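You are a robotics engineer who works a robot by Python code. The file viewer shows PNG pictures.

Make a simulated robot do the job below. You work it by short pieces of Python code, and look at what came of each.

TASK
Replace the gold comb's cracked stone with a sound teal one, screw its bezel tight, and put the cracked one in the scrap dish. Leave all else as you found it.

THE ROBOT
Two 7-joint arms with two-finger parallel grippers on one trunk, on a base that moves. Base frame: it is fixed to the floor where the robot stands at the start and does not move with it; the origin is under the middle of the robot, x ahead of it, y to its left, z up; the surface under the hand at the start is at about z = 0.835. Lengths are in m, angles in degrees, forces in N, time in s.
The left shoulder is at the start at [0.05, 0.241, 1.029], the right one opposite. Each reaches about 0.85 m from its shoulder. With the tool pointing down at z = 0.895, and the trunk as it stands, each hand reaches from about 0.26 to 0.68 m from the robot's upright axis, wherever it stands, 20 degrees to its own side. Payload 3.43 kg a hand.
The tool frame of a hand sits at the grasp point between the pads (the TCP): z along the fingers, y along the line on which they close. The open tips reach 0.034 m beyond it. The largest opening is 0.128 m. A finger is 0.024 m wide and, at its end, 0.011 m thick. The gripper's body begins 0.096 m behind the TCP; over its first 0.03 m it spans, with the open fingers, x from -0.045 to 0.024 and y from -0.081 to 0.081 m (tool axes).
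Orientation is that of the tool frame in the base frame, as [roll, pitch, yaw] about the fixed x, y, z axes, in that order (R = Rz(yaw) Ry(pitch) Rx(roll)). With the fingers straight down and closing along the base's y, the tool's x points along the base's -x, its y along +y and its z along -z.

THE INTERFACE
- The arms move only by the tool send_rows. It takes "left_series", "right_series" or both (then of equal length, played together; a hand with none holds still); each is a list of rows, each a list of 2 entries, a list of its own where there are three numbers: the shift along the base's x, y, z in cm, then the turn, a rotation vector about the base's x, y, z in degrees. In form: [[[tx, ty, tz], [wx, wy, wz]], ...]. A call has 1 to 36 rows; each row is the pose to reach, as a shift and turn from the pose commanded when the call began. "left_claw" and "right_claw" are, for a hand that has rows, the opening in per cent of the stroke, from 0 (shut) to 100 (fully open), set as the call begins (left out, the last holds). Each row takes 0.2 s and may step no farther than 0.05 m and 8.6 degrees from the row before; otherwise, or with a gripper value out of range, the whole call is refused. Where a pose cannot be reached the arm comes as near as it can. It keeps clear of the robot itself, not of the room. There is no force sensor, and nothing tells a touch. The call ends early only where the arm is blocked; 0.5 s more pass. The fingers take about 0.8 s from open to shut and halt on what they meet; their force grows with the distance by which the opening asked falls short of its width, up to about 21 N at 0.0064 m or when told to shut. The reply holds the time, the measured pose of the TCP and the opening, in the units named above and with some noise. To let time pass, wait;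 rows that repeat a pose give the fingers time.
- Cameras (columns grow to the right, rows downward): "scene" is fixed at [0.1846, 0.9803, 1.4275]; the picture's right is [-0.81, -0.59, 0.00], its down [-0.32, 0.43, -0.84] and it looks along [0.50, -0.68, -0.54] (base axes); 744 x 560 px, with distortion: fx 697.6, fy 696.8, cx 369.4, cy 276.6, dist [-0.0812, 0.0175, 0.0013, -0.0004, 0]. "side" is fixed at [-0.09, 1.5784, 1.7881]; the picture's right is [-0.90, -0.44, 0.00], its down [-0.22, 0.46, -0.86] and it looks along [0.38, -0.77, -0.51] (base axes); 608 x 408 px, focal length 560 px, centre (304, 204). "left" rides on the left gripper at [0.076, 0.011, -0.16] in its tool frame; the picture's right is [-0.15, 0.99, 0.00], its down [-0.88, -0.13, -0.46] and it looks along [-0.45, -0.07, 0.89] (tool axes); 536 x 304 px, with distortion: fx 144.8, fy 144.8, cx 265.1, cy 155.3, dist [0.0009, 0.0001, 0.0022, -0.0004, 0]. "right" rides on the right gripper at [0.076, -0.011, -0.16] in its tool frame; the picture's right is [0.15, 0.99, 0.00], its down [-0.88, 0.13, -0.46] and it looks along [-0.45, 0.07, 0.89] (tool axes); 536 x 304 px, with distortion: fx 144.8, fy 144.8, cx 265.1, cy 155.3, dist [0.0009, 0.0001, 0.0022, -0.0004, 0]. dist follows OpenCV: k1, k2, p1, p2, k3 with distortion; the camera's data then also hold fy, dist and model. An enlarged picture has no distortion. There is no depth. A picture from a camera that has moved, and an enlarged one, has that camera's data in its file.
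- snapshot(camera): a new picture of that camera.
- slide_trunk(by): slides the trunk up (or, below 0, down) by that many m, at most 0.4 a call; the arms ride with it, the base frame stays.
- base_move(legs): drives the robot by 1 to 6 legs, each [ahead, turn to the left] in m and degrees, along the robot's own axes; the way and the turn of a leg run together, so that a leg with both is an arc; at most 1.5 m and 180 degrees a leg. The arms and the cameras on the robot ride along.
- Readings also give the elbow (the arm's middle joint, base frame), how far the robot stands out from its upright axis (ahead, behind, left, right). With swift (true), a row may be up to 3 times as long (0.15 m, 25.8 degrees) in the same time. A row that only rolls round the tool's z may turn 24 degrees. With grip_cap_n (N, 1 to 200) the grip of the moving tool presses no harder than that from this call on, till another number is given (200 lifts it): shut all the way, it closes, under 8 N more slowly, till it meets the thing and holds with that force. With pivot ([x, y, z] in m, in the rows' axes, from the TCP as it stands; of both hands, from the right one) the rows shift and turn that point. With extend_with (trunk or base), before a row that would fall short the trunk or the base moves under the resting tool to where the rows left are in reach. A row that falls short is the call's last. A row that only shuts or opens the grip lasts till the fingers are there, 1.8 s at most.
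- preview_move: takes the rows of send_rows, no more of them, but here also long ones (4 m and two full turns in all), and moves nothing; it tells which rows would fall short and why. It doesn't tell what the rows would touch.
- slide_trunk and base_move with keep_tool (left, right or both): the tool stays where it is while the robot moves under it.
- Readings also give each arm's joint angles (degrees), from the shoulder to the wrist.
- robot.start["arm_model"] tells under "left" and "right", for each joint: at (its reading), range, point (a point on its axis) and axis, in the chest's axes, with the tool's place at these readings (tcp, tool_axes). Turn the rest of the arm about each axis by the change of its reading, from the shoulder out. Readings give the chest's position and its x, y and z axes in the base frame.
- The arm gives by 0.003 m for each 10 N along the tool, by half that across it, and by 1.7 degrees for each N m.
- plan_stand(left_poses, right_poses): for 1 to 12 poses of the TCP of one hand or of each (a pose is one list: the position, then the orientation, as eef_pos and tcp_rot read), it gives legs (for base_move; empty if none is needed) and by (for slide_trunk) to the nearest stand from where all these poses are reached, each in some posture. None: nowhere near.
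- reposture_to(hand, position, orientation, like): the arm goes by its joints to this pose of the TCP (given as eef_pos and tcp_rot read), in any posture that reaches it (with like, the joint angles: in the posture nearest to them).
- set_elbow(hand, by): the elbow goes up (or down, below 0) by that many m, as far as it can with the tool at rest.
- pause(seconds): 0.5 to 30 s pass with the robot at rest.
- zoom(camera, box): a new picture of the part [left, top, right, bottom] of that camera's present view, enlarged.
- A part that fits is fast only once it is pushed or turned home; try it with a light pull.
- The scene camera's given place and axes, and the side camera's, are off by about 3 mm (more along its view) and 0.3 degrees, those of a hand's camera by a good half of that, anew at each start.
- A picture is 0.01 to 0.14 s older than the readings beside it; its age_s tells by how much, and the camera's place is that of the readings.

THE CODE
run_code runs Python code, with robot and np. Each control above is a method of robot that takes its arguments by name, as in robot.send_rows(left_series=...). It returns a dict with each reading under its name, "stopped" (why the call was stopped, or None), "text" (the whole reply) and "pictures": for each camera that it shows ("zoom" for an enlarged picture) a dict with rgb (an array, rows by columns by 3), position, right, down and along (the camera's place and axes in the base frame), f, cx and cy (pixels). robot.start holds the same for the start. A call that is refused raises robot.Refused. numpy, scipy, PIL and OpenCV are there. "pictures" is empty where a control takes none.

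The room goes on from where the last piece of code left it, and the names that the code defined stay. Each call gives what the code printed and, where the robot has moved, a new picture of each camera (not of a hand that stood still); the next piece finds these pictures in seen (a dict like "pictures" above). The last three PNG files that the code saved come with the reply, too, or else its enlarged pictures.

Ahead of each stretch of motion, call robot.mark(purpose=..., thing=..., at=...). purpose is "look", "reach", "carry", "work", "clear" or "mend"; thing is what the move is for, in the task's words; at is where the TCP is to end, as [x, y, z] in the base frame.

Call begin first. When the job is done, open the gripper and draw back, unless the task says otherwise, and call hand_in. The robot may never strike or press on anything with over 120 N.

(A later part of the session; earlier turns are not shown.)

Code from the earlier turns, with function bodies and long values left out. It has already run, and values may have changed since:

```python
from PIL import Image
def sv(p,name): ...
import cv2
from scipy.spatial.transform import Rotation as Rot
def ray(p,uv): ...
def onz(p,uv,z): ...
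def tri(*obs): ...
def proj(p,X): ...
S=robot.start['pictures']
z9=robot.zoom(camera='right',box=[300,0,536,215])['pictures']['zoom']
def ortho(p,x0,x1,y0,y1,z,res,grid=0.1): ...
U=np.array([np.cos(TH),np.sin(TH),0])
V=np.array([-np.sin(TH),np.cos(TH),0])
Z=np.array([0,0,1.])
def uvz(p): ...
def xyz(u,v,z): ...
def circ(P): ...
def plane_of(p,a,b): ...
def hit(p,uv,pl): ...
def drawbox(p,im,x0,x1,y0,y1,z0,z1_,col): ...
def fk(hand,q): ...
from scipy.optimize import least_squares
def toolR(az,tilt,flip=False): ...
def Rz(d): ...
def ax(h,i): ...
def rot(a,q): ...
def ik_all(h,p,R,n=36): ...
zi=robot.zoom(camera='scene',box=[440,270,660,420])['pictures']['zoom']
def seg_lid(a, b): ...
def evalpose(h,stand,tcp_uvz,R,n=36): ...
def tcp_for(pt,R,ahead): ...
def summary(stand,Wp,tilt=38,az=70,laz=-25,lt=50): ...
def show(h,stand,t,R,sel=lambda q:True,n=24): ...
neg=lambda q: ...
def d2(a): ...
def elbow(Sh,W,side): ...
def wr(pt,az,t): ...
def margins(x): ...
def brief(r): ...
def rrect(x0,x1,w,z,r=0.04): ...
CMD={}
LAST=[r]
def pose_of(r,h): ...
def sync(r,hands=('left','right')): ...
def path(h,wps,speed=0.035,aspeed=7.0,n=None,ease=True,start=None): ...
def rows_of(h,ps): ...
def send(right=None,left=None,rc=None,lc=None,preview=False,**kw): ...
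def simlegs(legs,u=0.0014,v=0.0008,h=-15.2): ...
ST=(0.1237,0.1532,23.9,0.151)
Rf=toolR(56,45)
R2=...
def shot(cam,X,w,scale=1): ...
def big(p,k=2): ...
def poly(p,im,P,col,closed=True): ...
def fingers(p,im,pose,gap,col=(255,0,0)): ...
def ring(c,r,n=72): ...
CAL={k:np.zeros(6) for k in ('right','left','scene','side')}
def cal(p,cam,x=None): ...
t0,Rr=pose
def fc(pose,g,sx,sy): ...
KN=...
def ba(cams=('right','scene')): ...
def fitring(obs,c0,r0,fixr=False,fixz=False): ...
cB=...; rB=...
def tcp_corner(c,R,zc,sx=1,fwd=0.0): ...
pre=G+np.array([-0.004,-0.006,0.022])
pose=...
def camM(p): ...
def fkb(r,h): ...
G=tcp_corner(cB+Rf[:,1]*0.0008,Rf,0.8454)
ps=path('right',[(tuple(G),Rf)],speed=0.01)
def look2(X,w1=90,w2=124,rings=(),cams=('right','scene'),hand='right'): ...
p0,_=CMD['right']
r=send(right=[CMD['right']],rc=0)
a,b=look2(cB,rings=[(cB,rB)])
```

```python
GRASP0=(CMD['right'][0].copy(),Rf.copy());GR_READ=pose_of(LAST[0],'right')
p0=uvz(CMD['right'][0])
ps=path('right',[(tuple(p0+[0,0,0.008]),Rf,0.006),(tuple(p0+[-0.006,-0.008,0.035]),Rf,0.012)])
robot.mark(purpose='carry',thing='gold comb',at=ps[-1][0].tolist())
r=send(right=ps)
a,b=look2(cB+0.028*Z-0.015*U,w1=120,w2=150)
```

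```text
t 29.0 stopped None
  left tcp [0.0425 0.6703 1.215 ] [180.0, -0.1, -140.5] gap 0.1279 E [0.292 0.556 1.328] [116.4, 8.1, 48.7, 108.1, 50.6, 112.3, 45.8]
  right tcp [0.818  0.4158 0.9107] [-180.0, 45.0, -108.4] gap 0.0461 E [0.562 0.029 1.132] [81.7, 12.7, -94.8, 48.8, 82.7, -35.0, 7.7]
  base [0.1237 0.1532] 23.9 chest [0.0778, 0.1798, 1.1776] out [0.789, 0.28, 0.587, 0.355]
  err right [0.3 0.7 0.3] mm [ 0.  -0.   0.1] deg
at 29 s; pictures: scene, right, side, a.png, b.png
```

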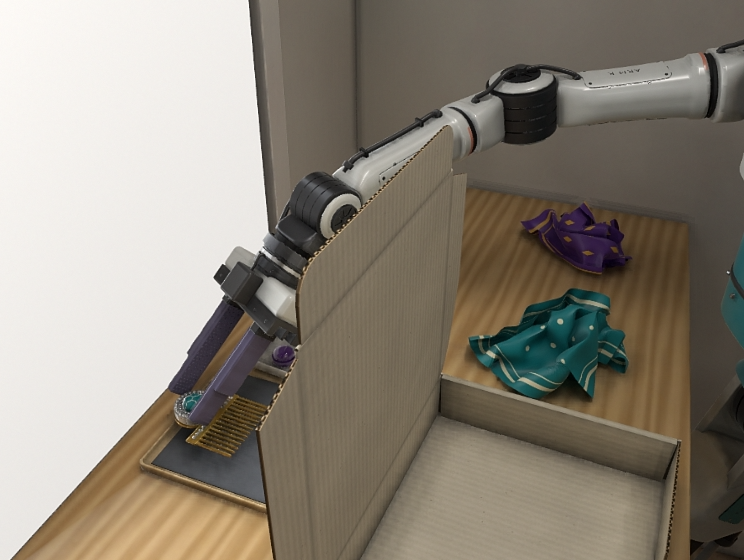

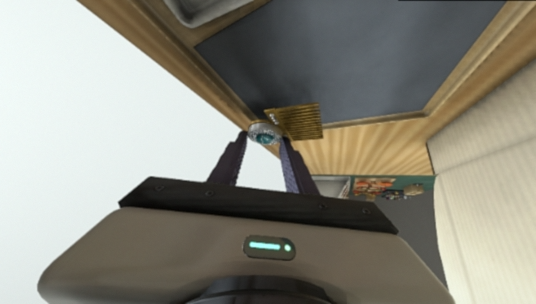

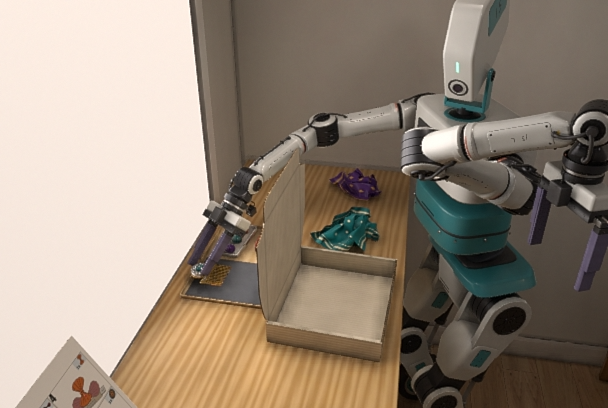

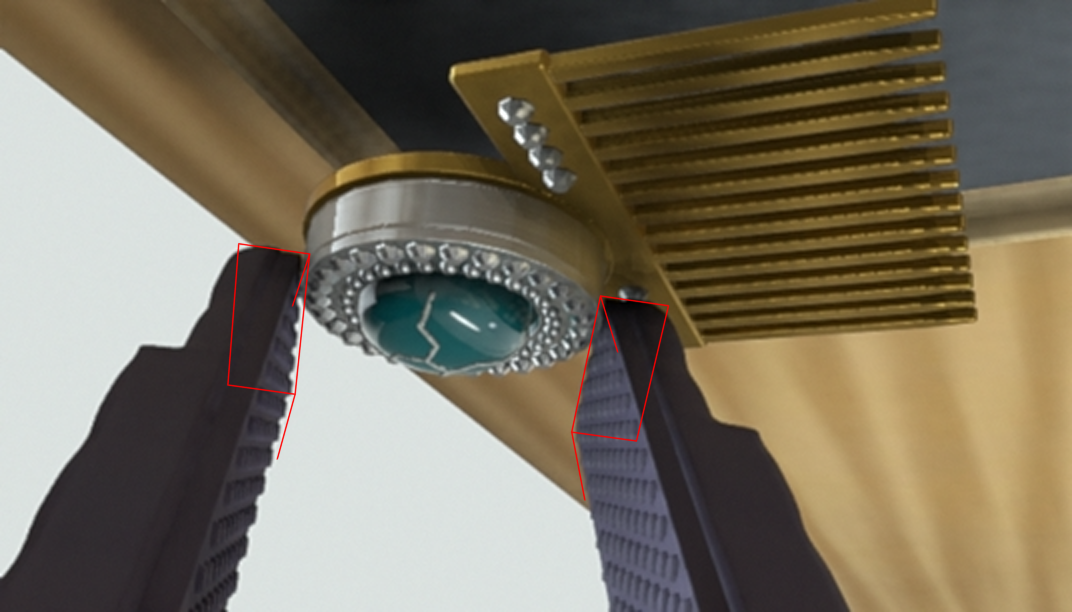

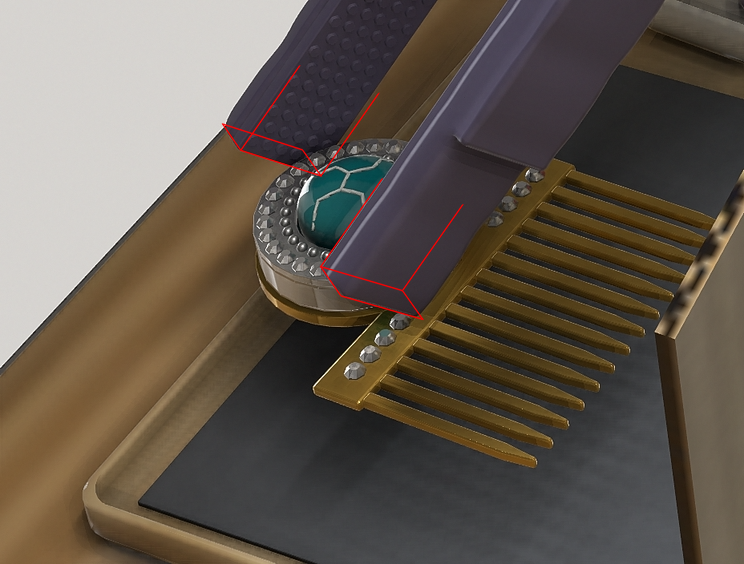

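```python
for Wu,Wv,ap in ((0.70,-0.015,-10),(0.70,-0.005,-5),(0.71,-0.005,-5),(0.72,-0.005,0),(0.73,0.0,0)):
    m=margins(np.r_[ST,Wu,Wv,45,56,ap,-33,50]);print(Wu,Wv,ap,{k:round(float(v),3) for k,v in m.items()})
# scarf height from dots seen by scene and right cameras
zq=robot.zoom(camera='side',box=[300,195,390,260])['pictures']['zoom']; sv(zq,'a.png')
Image.fromarray(cv2.resize(z9['rgb'][50:200,210:370],None,fx=5,fy=5,interpolation=cv2.INTER_CUBIC)).save('b.png')
Rp=toolR(-6,45);Gp=tcp_corner(xyz(0.715,-0.005,0),Rp,0.8445)
show('right',ST,Gp,Rp,lambda q:q[5]<0,36)
```

```text
0.7 -0.015 -10 {'fetchL': 0.028, 'fetchlid': 0.031, 'putwall': 0.028, 'vertwall': 0.058, 'vertL': 0.165, 'stoneL': 0.029, 'q2': 0.018, 'llid': 0.048, 'lbody': 0.056, 'lclear': 0.032, 'tray': 0.059}
0.7 -0.005 -5 {'fetchL': 0.028, 'fetchlid': 0.031, 'putwall': 0.022, 'vertwall': 0.064, 'vertL': 0.164, 'stoneL': 0.029, 'q2': 0.026, 'llid': 0.049, 'lbody': 0.048, 'lclear': 0.034, 'tray': 0.049}
0.71 -0.005 -5 {'fetchL': 0.028, 'fetchlid': 0.031, 'putwall': 0.023, 'vertwall': 0.069, 'vertL': 0.155, 'stoneL': 0.029, 'q2': 0.022, 'llid': 0.041, 'lbody': 0.053, 'lclear': 0.034, 'tray': 0.049}
0.72 -0.005 0 {'fetchL': 0.028, 'fetchlid': 0.031, 'putwall': 0.012, 'vertwall': 0.074, 'vertL': 0.145, 'stoneL': 0.029, 'q2': 0.016, 'llid': 0.038, 'lbody': 0.06, 'lclear': 0.035, 'tray': 0.049}
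0.73 0.0 0 {'fetchL': 0.028, 'fetchlid': 0.031, 'putwall': 0.018, 'vertwall': 0.083, 'vertL': 0.135, 'stoneL': 0.029, 'q2': 0.016, 'llid': 0.029, 'lbody': 0.063, 'lclear': 0.035, 'tray': 0.044}
    [  1.   5.   9. 128. -11. -87.  19.] E [ 0.3  -0.06  0.87] lid 0.225
    [  2.  -4.  13. 128. -15. -85.  10.] E [ 0.29 -0.02  0.87] lid 0.225
    [  5. -13.  18. 128. -18. -82.   1.] E [0.28 0.03 0.88] lid 0.225
    [  8. -21.  24. 128. -21. -79.  -7.] E [0.28 0.07 0.89] lid 0.225
    [ 107.   64. -140.  128.   25.  -71.  117.] E [ 0.51 -0.24  1.21] lid 0.225
    [  90.   70. -120.  128.   23.  -75.  108.] E [ 0.5  -0.26  1.17] lid 0.225
    [ 63.  72. -90. 128.  21. -79. 100.] E [ 0.48 -0.27  1.13] lid 0.225
    [ 37.  70. -61. 128.  19. -82.  91.] E [ 0.46 -0.27  1.09] lid 0.225
    [ 20.  64. -40. 128.  15. -84.  82.] E [ 0.44 -0.27  1.05] lid 0.225
    [ 10.  57. -27. 128.  12. -87.  73.] E [ 0.41 -0.26  1.01] lid 0.225
    [  4.  48. -18. 128.   8. -88.  64.] E [ 0.39 -0.24  0.97] lid 0.225
    [  1.  40. -11. 128.   4. -89.  55.] E [ 0.37 -0.22  0.94] lid 0.225
    [ -0.  31.  -5. 128.   0. -90.  46.] E [ 0.35 -0.18  0.91] lid 0.225
    [ -1.  22.  -0. 128.  -4. -89.  37.] E [ 0.33 -0.15  0.89] lid 0.225
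    [ -0.  13.   4. 128.  -8. -88.  28.] E [ 0.31 -0.11  0.88] lid 0.225
at 29 s; pictures: a.png, b.png
```

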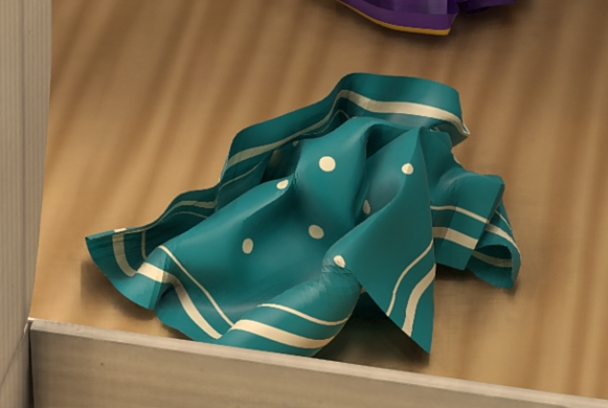

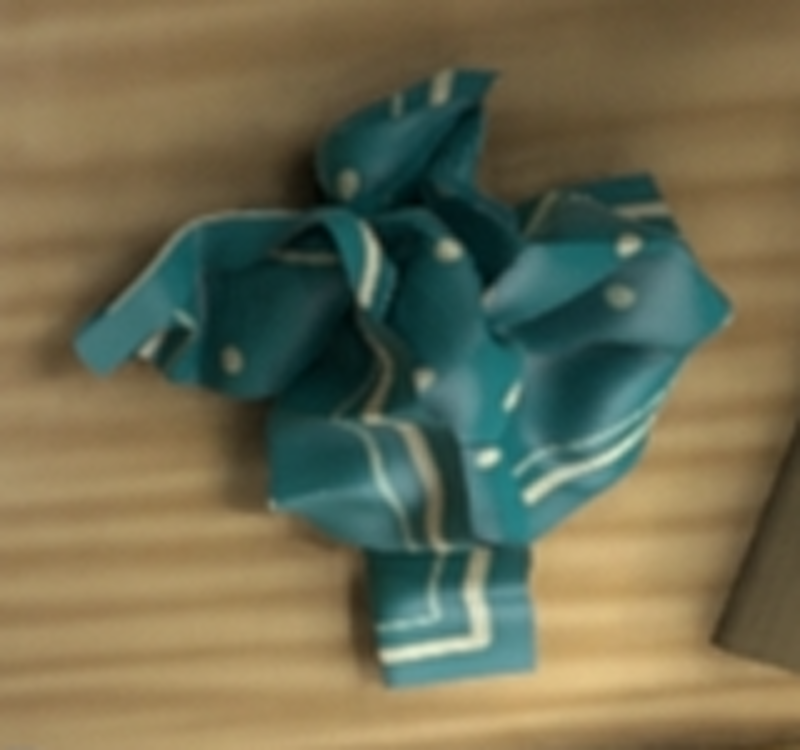

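```python
for s_,q_ in (((401,201),(512,395)),((342,219),(487,457)),((410,334),(628,243)),((422,112),(372,412))):
    x_,e_=tri((cal(zi,'scene'),s_),(cal(z9,'right'),(210+q_[0]/5-.4,50+q_[1]/5-.4)));print('scarf',uvz(x_),e_)
Wp=(0.71,-0.005);Rp=toolR(-5,45)
# comb underside relative to the TCP, from the grasp
zdrop=0.8790-0.8382
Gp=tcp_corner(xyz(*Wp,0),Rp,0.8445);Gp[2]=0.835+zdrop;print(Gp)
ps=path('right',[((0.80,0.36,0.935),Rf,0.025),((0.765,0.20,0.94),toolR(35,45),0.03),((0.705,0.035,0.925),toolR(2,45),0.03),(tuple(Gp+[0,0,0.018]),Rp,0.02)],aspeed=5)
t=send(right=ps,preview=True)
if 'every row is in reach' in t:
    robot.mark(purpose='carry',thing='gold comb',at=xyz(*Gp).tolist())
    r=send(right=ps)
    a,b=look2(xyz(Wp[0]-0.01,Wp[1]+0.025,0.86),w1=130,w2=100,cams=('right','side'))
```

```text
scarf [0.4652 0.1434 0.8972] [0.0001, 0.0001]
scarf [0.4854 0.1476 0.8862] [0.0, 0.0]
scarf [0.4397 0.189  0.8705] [0.0121, 0.0121]
scarf [0.4643 0.0945 0.9072] [0.0006, 0.0006]
[ 0.6945 -0.0036  0.8758]
PREVIEW 20 every row is in reach
t 33.4 stopped None
  left tcp [0.0423 0.6702 1.2149] [180.0, -0.1, -140.5] gap 0.1279 E [0.292 0.553 1.322] [116.5, 8.2, 48.6, 107.9, 50.5, 112.5, 45.9]
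  right tcp [ 0.6954 -0.003   0.8935] [-179.9, 44.8, -169.3] gap 0.0461 E [ 0.477 -0.274  1.146] [75.7, 73.5, -100.1, 130.1, 25.0, -78.0, 99.6]
  base [0.1237 0.1532] 23.9 chest [0.078, 0.1784, 1.1777] out [0.505, 0.28, 0.587, 0.596]
  err right [ 0.9  0.6 -0.3] mm [-0.05  0.21  0.13] deg
at 33 s; pictures: scene, right, side, a.png, b.png
```

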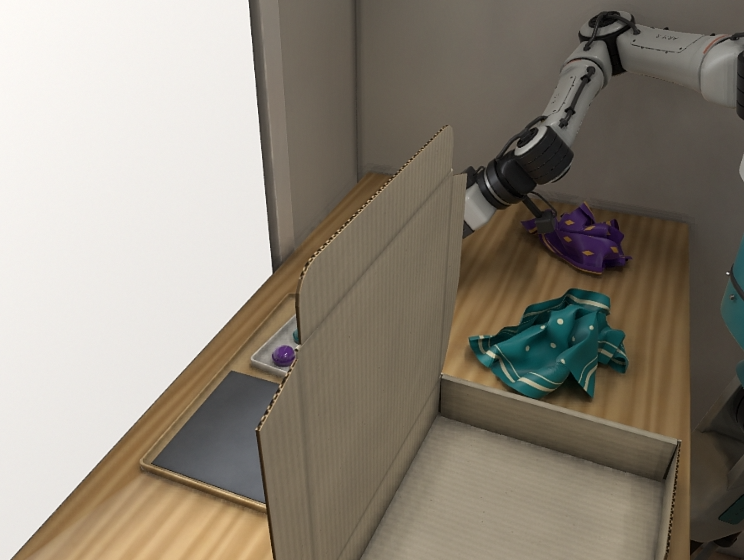

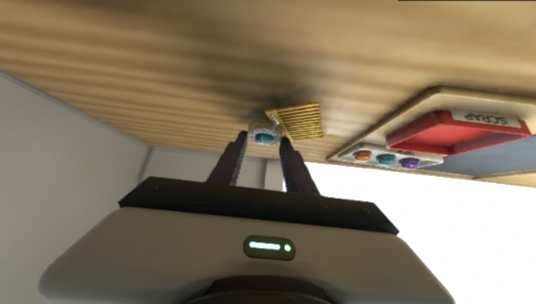

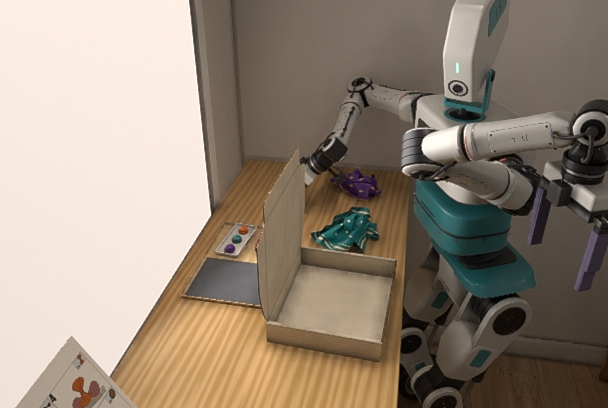

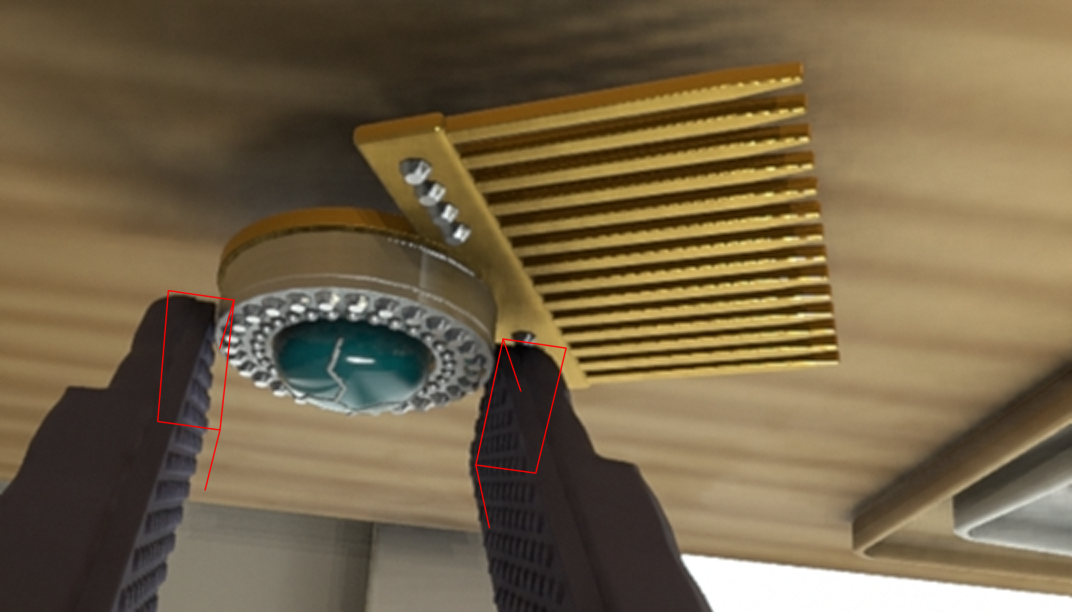

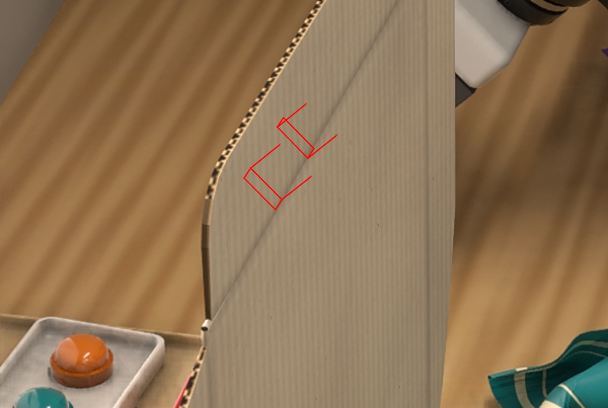

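```python
NS1=cal(big(shot('right',xyz(0.785,0.222,0.848),60)),'right');sv(NS1,'ns1.png')
ps=path('right',[(tuple(Gp+[0,0,0.003]),Rp,0.008),(tuple(Gp-[0,0,0.0008]),Rp,0.003)])
r=send(right=ps)
a,=look2(xyz(Wp[0]-0.01,Wp[1]+0.025,0.845),w1=130,cams=('right',))
```

```text
t 35.0 stopped None
  left tcp [0.0425 0.6702 1.215 ] [180.0, -0.1, -140.5] gap 0.1279 E [0.291 0.555 1.326] [116.2, 8.1, 48.9, 108.4, 50.7, 112.2, 45.7]
  right tcp [ 0.6954 -0.0025  0.8739] [-179.9, 44.8, -169.2] gap 0.0461 E [ 0.482 -0.269  1.143] [73.9, 72.1, -102.3, 128.1, 21.7, -76.3, 102.1]
  base [0.1237 0.1532] 23.9 chest [0.076, 0.1794, 1.1795] out [0.506, 0.28, 0.587, 0.594]
  err right [ 0.9  1.1 -1.1] mm [-0.05  0.21  0.23] deg
at 35 s; pictures: scene, right, side, ns1.png, a.png
```

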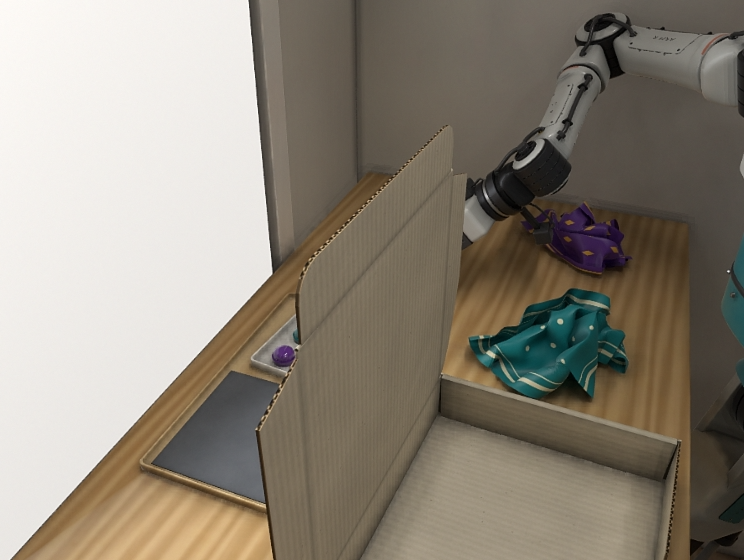

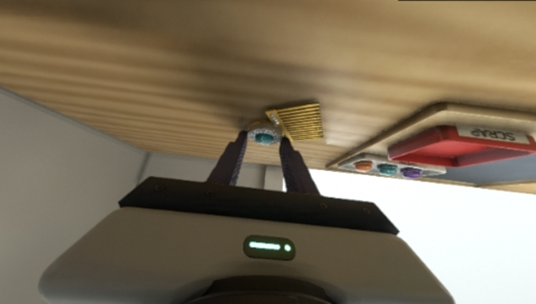

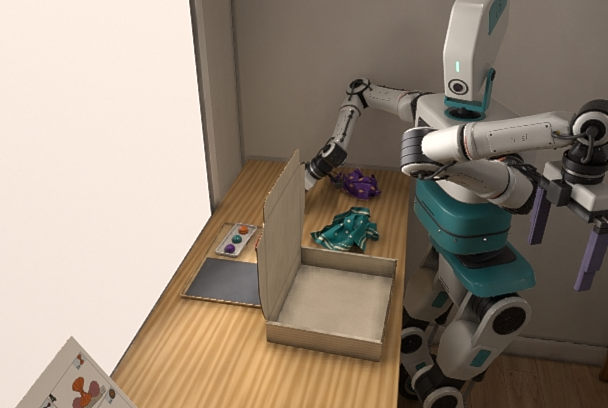

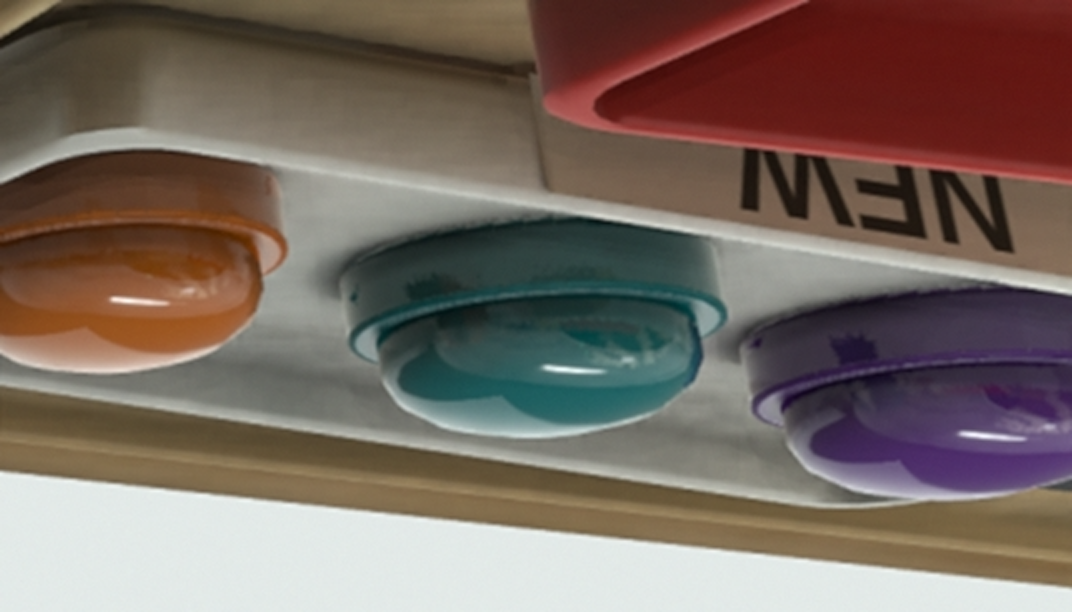

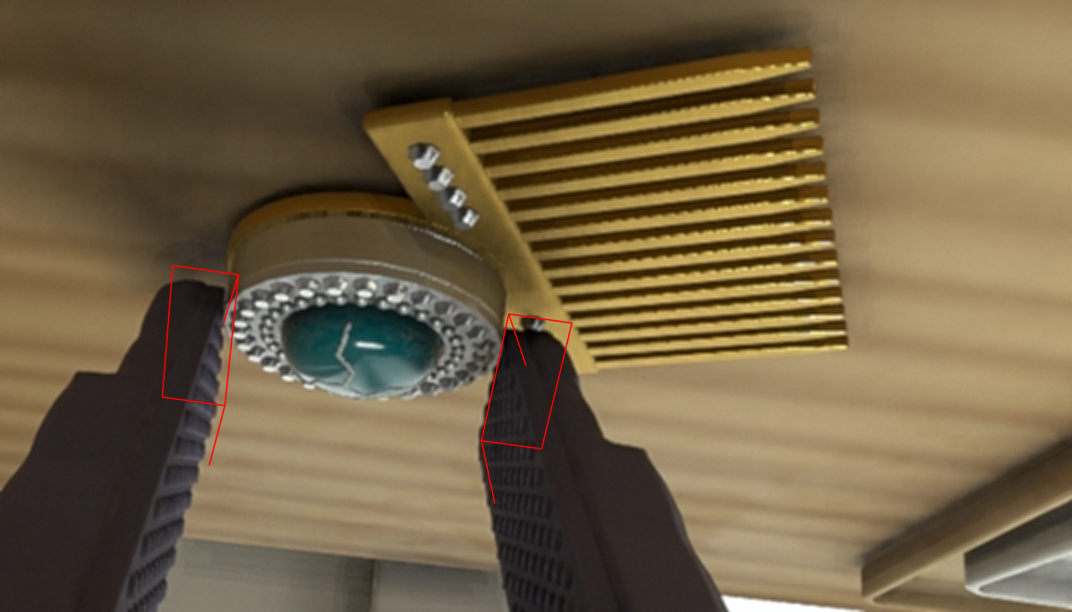

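```python
cW=xyz(Wp[0]+0.001,Wp[1]+0.001,0.849)
for az in (-60,-80,-95):
    print(az);show('right',ST,(0.711,-0.004,0.875),toolR(az,0),lambda q:q[5]<0 and -125<q[2]<-60,36)
p0=uvz(CMD['right'][0])
up=path('right',[(tuple(p0+[0,0,0.022]),toolR(-5,43),0.012),((0.708,-0.004,0.925),toolR(-25,20)),((0.711,-0.004,0.925),toolR(-80,0))],aspeed=7.5)
t=send(right=up,preview=True)
```

```text
-60
    [ 104.   60. -122.   92.   96.  -70.  113.] E [ 0.52 -0.22  1.21] lid 0.274
    [  90.   63. -102.   92.   89.  -78.  113.] E [ 0.52 -0.23  1.18] lid 0.274
    [ 74.  63. -81.  92.  83. -85. 113.] E [ 0.51 -0.23  1.14] lid 0.274
    [ 60.  61. -61.  92.  76. -92. 112.] E [ 0.51 -0.23  1.1 ] lid 0.274
-80
    [ 104.   60. -122.   92.   96.  -70.  133.] E [ 0.52 -0.22  1.21] lid 0.274
    [  90.   63. -102.   92.   89.  -78.  133.] E [ 0.52 -0.23  1.18] lid 0.274
    [ 74.  63. -81.  92.  83. -85. 133.] E [ 0.51 -0.23  1.14] lid 0.274
    [ 60.  61. -61.  92.  76. -92. 132.] E [ 0.51 -0.23  1.1 ] lid 0.274
-95
    [ 104.   60. -122.   92.   96.  -70.  148.] E [ 0.52 -0.22  1.21] lid 0.274
    [  90.   63. -102.   92.   89.  -78.  148.] E [ 0.52 -0.23  1.18] lid 0.274
    [ 74.  63. -81.  92.  83. -85. 148.] E [ 0.51 -0.23  1.14] lid 0.274
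    [ 60.  61. -61.  92.  76. -92. 147.] E [ 0.51 -0.23  1.1 ] lid 0.274
PREVIEW 18 every row is in reach
at 35 s; pictures: scene, side
```

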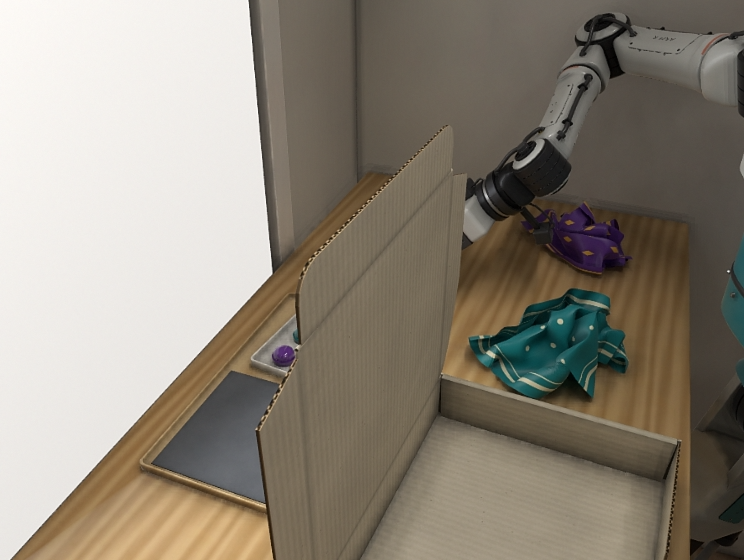

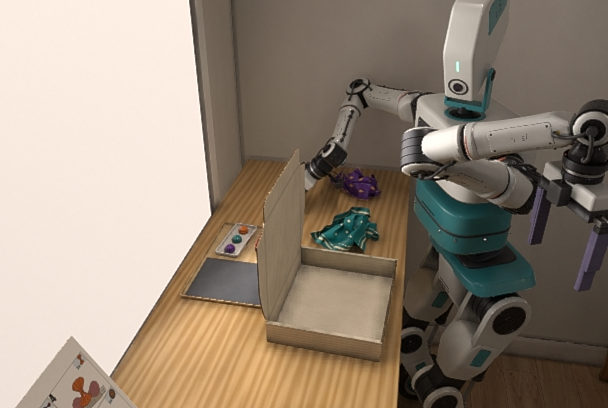

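```python
robot.mark(purpose='clear',thing='gold comb',at=xyz(0.711,-0.004,0.92).tolist())
p0=CMD['right'][0]
r=send(right=[(p0-0.0008*Z,Rp)],rc=47)
V0=cal(big(shot('right',cW,110)),'right')
p0=uvz(CMD['right'][0])
up=path('right',[(tuple(p0+[0,0,0.022]),toolR(-5,43),0.012),((0.708,-0.004,0.92),toolR(-30,20)),((0.711,-0.004,0.92),toolR(-105,0))],aspeed=7.8)
r=send(right=up)
V1,=look2(cW+0.02*d2(130),w1=130,cams=('right',),rings=[(cW,rB)]);sv(V0,'b.png')
```

```text
t 35.5 stopped None
  left tcp [0.0423 0.6702 1.2149] [180.0, -0.1, -140.5] gap 0.1279 E [0.291 0.555 1.326] [116.2, 8.1, 48.9, 108.4, 50.7, 112.2, 45.7]
  right tcp [ 0.696  -0.0028  0.8745] [180.0, 44.7, -169.7] gap 0.0603 E [ 0.483 -0.268  1.141] [73.7, 71.7, -102.3, 127.8, 21.7, -76.7, 102.6]
  base [0.1237 0.1532] 23.9 chest [0.0758, 0.1793, 1.1795] out [0.51, 0.28, 0.587, 0.593]
  err right [1.5 0.9 0.3] mm [ 0.03  0.3  -0.2 ] deg
t 40.1 stopped None
  left tcp [0.0423 0.6702 1.2149] [180.0, -0.1, -140.5] gap 0.1279 E [0.289 0.555 1.326] [116.3, 8.1, 48.8, 108.2, 50.7, 112.3, 45.8]
  right tcp [ 0.7117 -0.0033  0.9204] [179.8, 0.0, 90.5] gap 0.0603 E [ 0.516 -0.233  1.159] [81.7, 63.6, -82.9, 93.0, 86.3, -89.7, 157.9]
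  base [0.1237 0.1532] 23.9 chest [0.0769, 0.1779, 1.1798] out [0.542, 0.28, 0.587, 0.572]
  err right [0.7 0.7 0.4] mm [-0.05 -0.19 -0.  ] deg
at 40 s; pictures: scene, right, side, a.png, b.png
```

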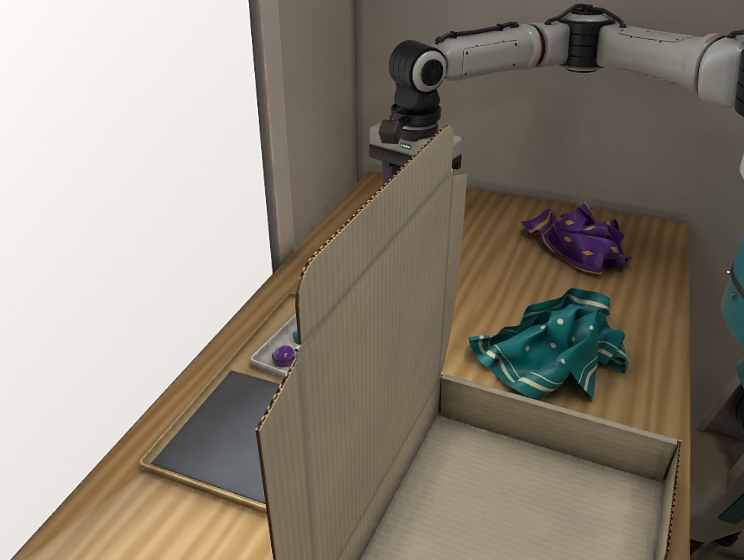

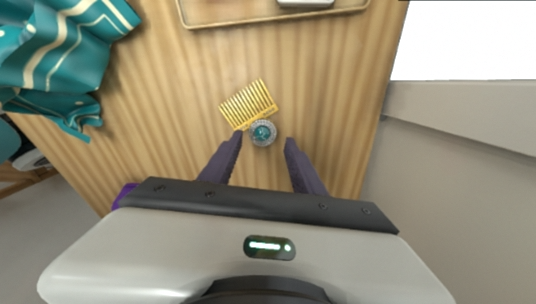

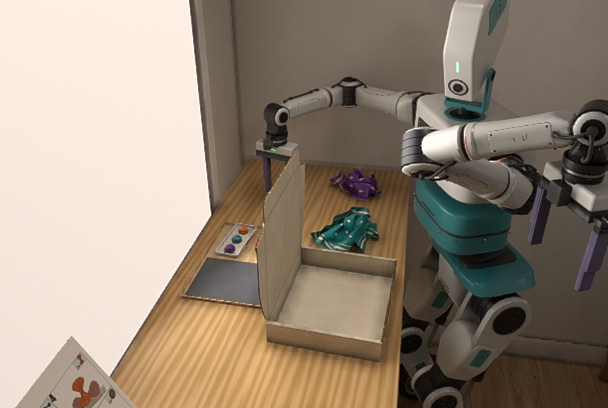

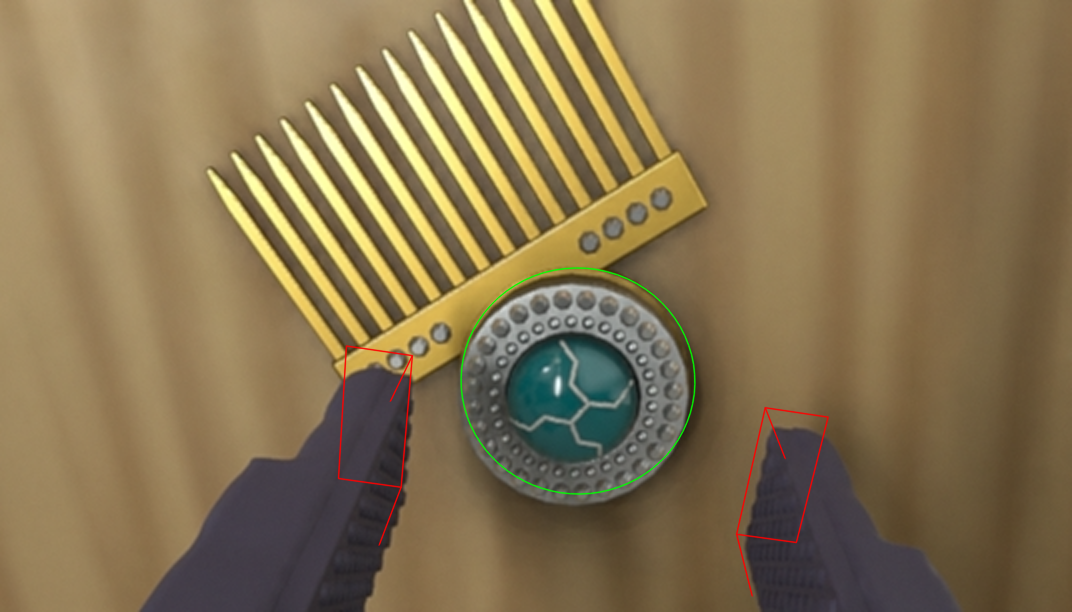

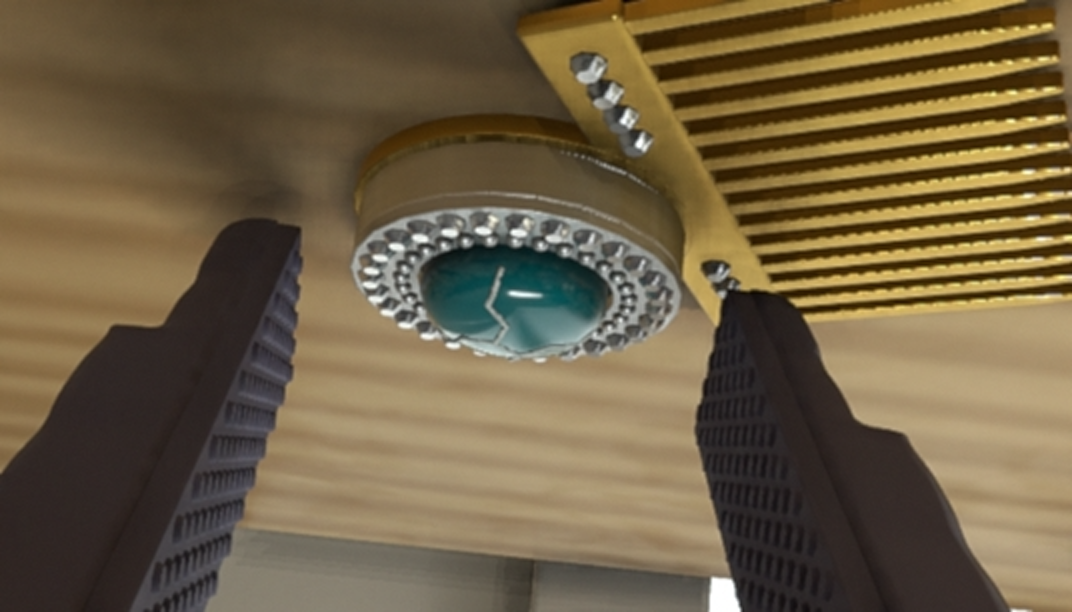

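```python
raw=shot('right',cW,130)
t_,R_=pose_of(LAST[0],'right');print(R_.T@(raw['position']-t_),R_.T@camM(raw),raw['age_s'])
print('seen',R_.T@(seen['right']['position']-t_),R_.T@camM(seen['right']))
t_,R_=CMD['right'];print('cmd',R_.T@(raw['position']-t_),R_.T@camM(raw))
t_,R_=fkb(LAST[0],'right');print('fk',uvz(t_),R_.T@(raw['position']-t_),R_.T@camM(raw))
print(raw['f'],raw['cx'],raw['cy'],CAL['right'])
```

```text
[ 0.074  -0.0101 -0.1603] [[ 0.1488 -0.8809 -0.4494]
 [ 0.9889  0.1335  0.0659]
 [ 0.0019 -0.4542  0.8909]] 0.043
seen [ 0.074  -0.0101 -0.1603] [[ 0.1488 -0.8809 -0.4494]
 [ 0.9889  0.1335  0.0659]
 [ 0.0019 -0.4542  0.8909]]
cmd [ 0.0748 -0.0102 -0.1607] [[ 0.1488 -0.8809 -0.4494]
 [ 0.9889  0.1319  0.069 ]
 [-0.0015 -0.4546  0.8907]]
fk [ 0.7116 -0.0041  0.9217] [ 0.0752 -0.0104 -0.1589] [[ 0.1456 -0.8803 -0.4516]
 [ 0.9893  0.1294  0.0667]
 [-0.0003 -0.4565  0.8897]]
596.5 271.4 247.9 [ 0.0014  0.0016  0.0002  0.0014  0.0039 -0.0009]
at 40 s; pictures: 112_zoom.png
```

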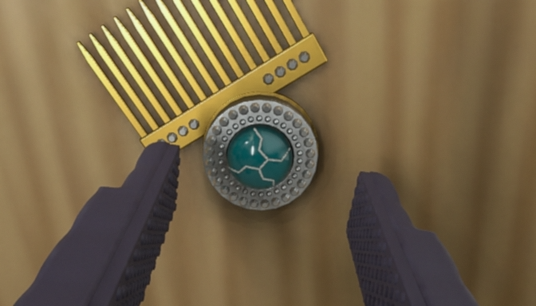

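```python
def nomM(s):
    M=np.array([[0.1464*s,-0.8807,-0.4505],[0.9892,0.1303*s,0.0667*s],[0,-0.4555,0.8903]]);u_,_,vt=np.linalg.svd(M);return u_@vt
TC={'right':[np.array([0.076,-0.0113,-0.160]),nomM(1)],'left':[np.array([0.076,0.0113,-0.160]),nomM(-1)]}
HC={'right':np.zeros(6),'left':np.zeros(6)}
I3=(np.zeros(3),np.eye(3))
def hp(p,h,pose,x=None):
    x=HC[h] if x is None else x
    q=dict(p);c,M=TC[h];c=c+M@x[:3];M=M@Rot.from_rotvec(x[3:]).as_matrix()
    q['position']=pose[0]+pose[1]@c;q['right'],q['down'],q['along']=(pose[1]@M).T;q['pose']=pose;return q
FO={'right':[(KN[0][0],0.0612,(264,161),(797,239)),(V1,0.0603,(410,372),(775,429)),(V0,0.0603,(300,227),(727,291))]}
def calhand(h):
    def res(x):
        o=[x[:3]/0.0018,x[3:6]/0.003,[(x[6]-0.0008)/0.0005]]
        for p,g,l,r_ in FO[h]:
            q=hp(p,h,I3,x[:6]);o+=[(proj(q,[0.012,-g/2-x[6],0.034])[0]-l)/2,(proj(q,[0.012,g/2+x[6],0.034])[0]-r_)/2]
        return np.concatenate(o)
    s=least_squares(res,np.zeros(7),x_scale=1e-3,diff_step=None,loss='soft_l1');HC[h]=s.x[:6];print(h,s.x*1e3,s.fun.round(1))
calhand('right')
def best(h,w=0.5):
    p,R=pose_of(LAST[0],h);c,Rc=CMD[h]
    return p*w+c*(1-w),Rot.from_rotvec(w*Rot.from_matrix(R@Rc.T).as_rotvec()).as_matrix()@Rc
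def hshot(h,X,w,pose=None,k=2):
    pose=pose or best(h)
    base=dict(S[h]);c=proj(hp(base,h,pose),X)[0];H,Wd=304,536;hh=w*H/Wd
    x0=min(max(c[0]-w/2,0),Wd-w);y0=min(max(c[1]-hh/2,0),H-hh)
    return hp(big(robot.zoom(camera=h,box=[x0,y0,x0+w,y0+hh])['pictures']['zoom'],k),h,pose)
def draw(q,n,rings=(),h=None,pts=()):
    im=q['rgb'].copy()
    if h: fingers(q,im,best(h,1.0) if q.get('other') else q['pose'],LAST[0][h+'_finger_gap'])
    for c_,r_ in rings: poly(q,im,ring(c_,r_),(0,255,0))
    for X in pts:
        u_=proj(q,X)[0];cv2.drawMarker(im,(int(round(u_[0])),int(round(u_[1]))),(255,0,255),cv2.MARKER_CROSS,10,1)
    Image.fromarray(im).save(n)
V1=hp(V1,'right',best('right'));V0=hp(V0,'right',(xyz(0.6953,-0.0031,0.8744),Rp))
cW,rW=fitring([(V1,[(460,392),(480,325),(530,289),(578,283),(640,303),(680,350),(690,395),(668,462),(620,495),(570,505),(510,485),(472,440)]),(V0,[(352,265),(372,233),(420,213),(495,206),(580,218),(650,252),(681,298),(665,330),(368,300)])],cW,0.0236)
print('bar corners',uvz(onz(V1,(708,205),0.838)),uvz(onz(V1,(679,151),0.838)),uvz(onz(V1,(333,365),0.838)),'tooth',uvz(onz(V1,(209,168),0.838)),uvz(onz(V1,(467,0),0.838)))
print(tri((V1,(333,365)),(V0,(621,14))))
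V2=hshot('right',cW,90);draw(V2,'a.png',[(cW,rW)],'right')
print('table edge',uvz(onz(hp(seen['right'],'right',best('right')),(385,100),0.835)))
```

```text
right [ 1.8983 -0.2197  0.2838  0.1989  1.1541 -2.7978  0.963 ] [ 1.1 -0.1  0.2  0.1  0.4 -0.9  0.3 -0.2  0.3 -0.3 -0.1  0.5  1.8 -0.4
 -0.4 -0.1 -0.   1.2 -0.9]
ring [ 0.7092 -0.0038  0.8475] r 0.0234 rms mm 0.23
bar corners [0.7394 0.0294 0.838 ] [0.7345 0.0401 0.838 ] [0.6595 0.0059 0.838 ] tooth [0.6439 0.0471 0.838 ] [0.6982 0.0704 0.838 ]
(array([0.6337, 0.1816, 0.837 ]), [0.0, 0.0])
table edge [0.9089 0.0253 0.835 ]
at 40 s; pictures: a.png
```

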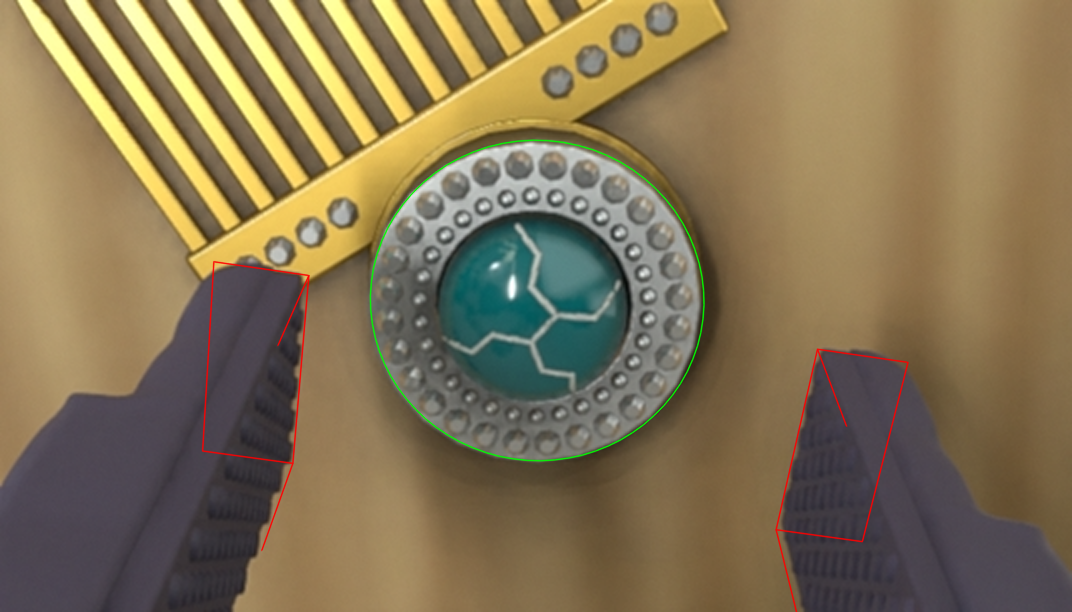

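```python
Rl=toolR(-33,52,True)
PP=uvz(cW)+0.064*d2(114.5)+0.022*d2(204.5);PP[2]=0.838
GL=tcp_corner(xyz(*PP),Rl,0.838,sx=-1);print(PP,GL)
show('left',ST,GL,Rl,lambda q:q[5]<0,36)
print('above');show('left',ST,GL+[-0.03,0.02,0.07],Rl,lambda q:q[5]<0,36)
CH=np.array(LAST[0]['chest position']);CR=np.array(LAST[0]['chest axes']).T
q0=np.array(LAST[0]['left_joint angles'])
Mt=np.stack([U,V,Z])
def armpts(h,q):
    p,R,pts=fk(h,q)
    P=np.r_[np.linspace(pts[1],pts[3],4)[1:],np.linspace(pts[3],pts[5],5)[1:],[p-0.17*R[:,2],p-0.115*R[:,2]+0.06*R[:,1],p-0.115*R[:,2]-0.06*R[:,1],p-0.16*R[:,2]+0.076*R[:,0],p-0.04*R[:,2],p+0.03*R[:,2]]]
    return P,(Mt@(CH[:,None]+CR@P.T)).T,Mt@(CH+CR@p),R
RAD=np.array([.05,.05,.05,.04,.04,.04,.05,.05,.04,.04,.03,.03,.025])
def boxd(P,lo,hi): return np.linalg.norm(np.maximum(np.maximum(np.array(lo)-P,P-np.array(hi)),0),axis=1)
def clear(q,h='left'):
    Pc,Pt,t,R=armpts(h,q)
    lid=(boxd(Pt,(0.575,0.24,0.8),(0.60,0.66,1.22))-RAD).min()
    tab=min((boxd(Pt,(0.29,-0.33,0.7),(0.91,0.9,0.835))-RAD).min()+0.03,(boxd(Pt,(0.31,0.285,0.7),(0.60,0.63,0.90))-RAD).min(),(boxd(Pt,(0.37,0.02,0.7),(0.52,0.25,0.905))-RAD).min())
    body=min((boxd(Pc[2:],(-0.12,-0.16,-0.3),(0.135,0.16,0.1))-RAD[2:]).min(),(boxd(Pc,(-0.15,-0.1,0.1),(0.15,0.1,0.55))-RAD).min())
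    return lid,tab,body,t
def jpath(qa,qb,n=21):
    C=[clear(q) for q in np.linspace(qa,qb,n)];T=np.array([c[3] for c in C]);d=T[-1]-T[0]
    s=np.clip((T-T[0])@d/(d@d+1e-9),0,1);dev=np.linalg.norm(T-T[0]-s[:,None]*d,axis=1).max()
    return dict(lid=min(c[0] for c in C),tab=min(c[1] for c in C),body=min(c[2] for c in C),dev=dev,sink=min(T[0,2],T[-1,2])-T[:,2].min(),zmax=T[:,2].max(),len=np.linalg.norm(np.diff(T,axis=0),axis=1).sum())
for q,E,W,d in evalpose('left',ST,GL+[-0.03,0.02,0.07],Rl,18): print(q.round(0),{k:round(float(v),2) for k,v in jpath(q0,q).items()})
sync(LAST[0],('left',))
t=send(left=path('left',[((0.33,0.55,1.12),toolR(0,10,False)),((0.45,0.25,1.03),toolR(-60,35,False)),(tuple(GL+[-0.03,0.02,0.07]),toolR(-33,52,False))]),preview=True)
```

```text
[0.6626 0.0453 0.838 ] [0.6463 0.0559 0.8684]
    [  36.  -18.  -63.   75.   13.  -55. -165.] E [0.28 0.36 0.95] lid 0.117
    [  41.  -16.  -70.   75.   17.  -53. -158.] E [0.3  0.38 0.96] lid 0.117
    [  47.  -14.  -76.   75.   20.  -51. -150.] E [0.31 0.4  0.98] lid 0.117
    [  53.  -13.  -83.   75.   23.  -49. -143.] E [0.33 0.41 1.  ] lid 0.116
    [  59.  -13.  -89.   75.   26.  -47. -135.] E [0.34 0.42 1.03] lid 0.115
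    [  66.  -13.  -96.   75.   28.  -44. -128.] E [0.35 0.42 1.05] lid 0.114
    [  72.  -14. -103.   75.   30.  -41. -120.] E [0.37 0.42 1.08] lid 0.113
    [  78.  -16. -109.   75.   32.  -38. -111.] E [0.37 0.42 1.11] lid 0.112
    [  83.  -18. -116.   75.   32.  -34. -102.] E [0.38 0.41 1.14] lid 0.112
    [  89.  -21. -122.   75.   32.  -31.  -93.] E [0.38 0.39 1.16] lid 0.112
above
    [  35.  -17.  -59.   91.   13.  -70. -167.] E [0.27 0.37 0.95] lid 0.131
    [  41.  -13.  -64.   91.   17.  -68. -159.] E [0.29 0.39 0.96] lid 0.131
    [  48.  -11.  -70.   91.   21.  -66. -152.] E [0.31 0.42 0.98] lid 0.131
    [  55.   -9.  -76.   91.   25.  -63. -144.] E [0.33 0.44 1.01] lid 0.131
    [  61.   -7.  -82.   91.   28.  -60. -137.] E [0.34 0.45 1.04] lid 0.131
    [  69.   -7.  -88.   91.   31.  -56. -130.] E [0.35 0.46 1.07] lid 0.131
    [  76.   -7.  -95.   91.   34.  -52. -122.] E [0.36 0.46 1.1 ] lid 0.130
    [  83.   -8. -101.   91.   36.  -48. -114.] E [0.37 0.46 1.14] lid 0.130
    [  90.  -10. -107.   91.   37.  -44. -106.] E [0.38 0.45 1.17] lid 0.129
    [  96.  -12. -113.   91.   37.  -39.  -98.] E [0.38 0.44 1.2 ] lid 0.130
    [ 103.  -15. -118.   91.   37.  -35.  -88.] E [0.38 0.42 1.24] lid 0.130
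    [ 109.  -19. -124.   91.   34.  -31.  -77.] E [0.37 0.4  1.26] lid 0.131
    [ 115.  -23. -129.   91.   30.  -27.  -64.] E [0.36 0.38 1.29] lid 0.131
[  41.  -13.  -64.   91.   17.  -68. -159.] {'lid': -0.03, 'tab': 0.01, 'body': 0.07, 'dev': 0.55, 'sink': 0.0, 'zmax': 1.66, 'len': 1.76}
[  41.  -13.  -64.   91. -163.   68.   21.] {'lid': -0.04, 'tab': 0.01, 'body': -0.02, 'dev': 0.36, 'sink': 0.0, 'zmax': 1.44, 'len': 1.27}
[  55.   -9.  -76.   91.   25.  -63. -144.] {'lid': -0.01, 'tab': 0.06, 'body': 0.09, 'dev': 0.57, 'sink': 0.0, 'zmax': 1.68, 'len': 1.78}
[  55.   -9.  -76.   91. -155.   63.   36.] {'lid': -0.03, 'tab': 0.06, 'body': -0.03, 'dev': 0.38, 'sink': 0.0, 'zmax': 1.45, 'len': 1.29}
[  69.   -7.  -88.   91.   31.  -56. -130.] {'lid': 0.03, 'tab': 0.06, 'body': 0.02, 'dev': 0.59, 'sink': 0.0, 'zmax': 1.69, 'len': 1.8}
[  69.   -7.  -88.   91. -149.   56.   50.] {'lid': 0.0, 'tab': 0.06, 'body': -0.03, 'dev': 0.4, 'sink': 0.0, 'zmax': 1.45, 'len': 1.32}
[  83.   -8. -101.   91.   36.  -48. -114.] {'lid': 0.03, 'tab': 0.06, 'body': -0.03, 'dev': 0.6, 'sink': 0.0, 'zmax': 1.69, 'len': 1.81}
[  83.   -8. -101.   91. -144.   48.   66.] {'lid': 0.03, 'tab': 0.06, 'body': -0.04, 'dev': 0.42, 'sink': 0.0, 'zmax': 1.45, 'len': 1.35}
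[  96.  -12. -113.   91.   37.  -39.  -98.] {'lid': 0.03, 'tab': 0.06, 'body': -0.04, 'dev': 0.61, 'sink': 0.0, 'zmax': 1.67, 'len': 1.82}
[  96.  -12. -113.   91. -143.   39.   82.] {'lid': 0.03, 'tab': 0.06, 'body': -0.04, 'dev': 0.44, 'sink': 0.0, 'zmax': 1.45, 'len': 1.39}
[ 109.  -19. -124.   91.   34.  -31.  -77.] {'lid': 0.03, 'tab': 0.06, 'body': -0.05, 'dev': 0.62, 'sink': 0.0, 'zmax': 1.64, 'len': 1.83}
[ 109.  -19. -124.   91. -146.   31.  103.] {'lid': 0.03, 'tab': 0.06, 'body': -0.05, 'dev': 0.46, 'sink': 0.0, 'zmax': 1.45, 'len': 1.43}
PREVIEW 30 left hand would fall short: row 6, 7, 8, 9, 10, 11, 12, 13, 14, 15, 16, 17, 18, 19, 20, 21, 22, 23, 24, 25, 26, 27, 28, 29, 30 (row 6: the arm would meet the robot's body; short by 0.031 m and 2.0 degrees; another posture of the arm reaches the last pose; with extend_with the robot looks for a place from which the rows are in reach)
at 40 s; pictures: scene, side
```

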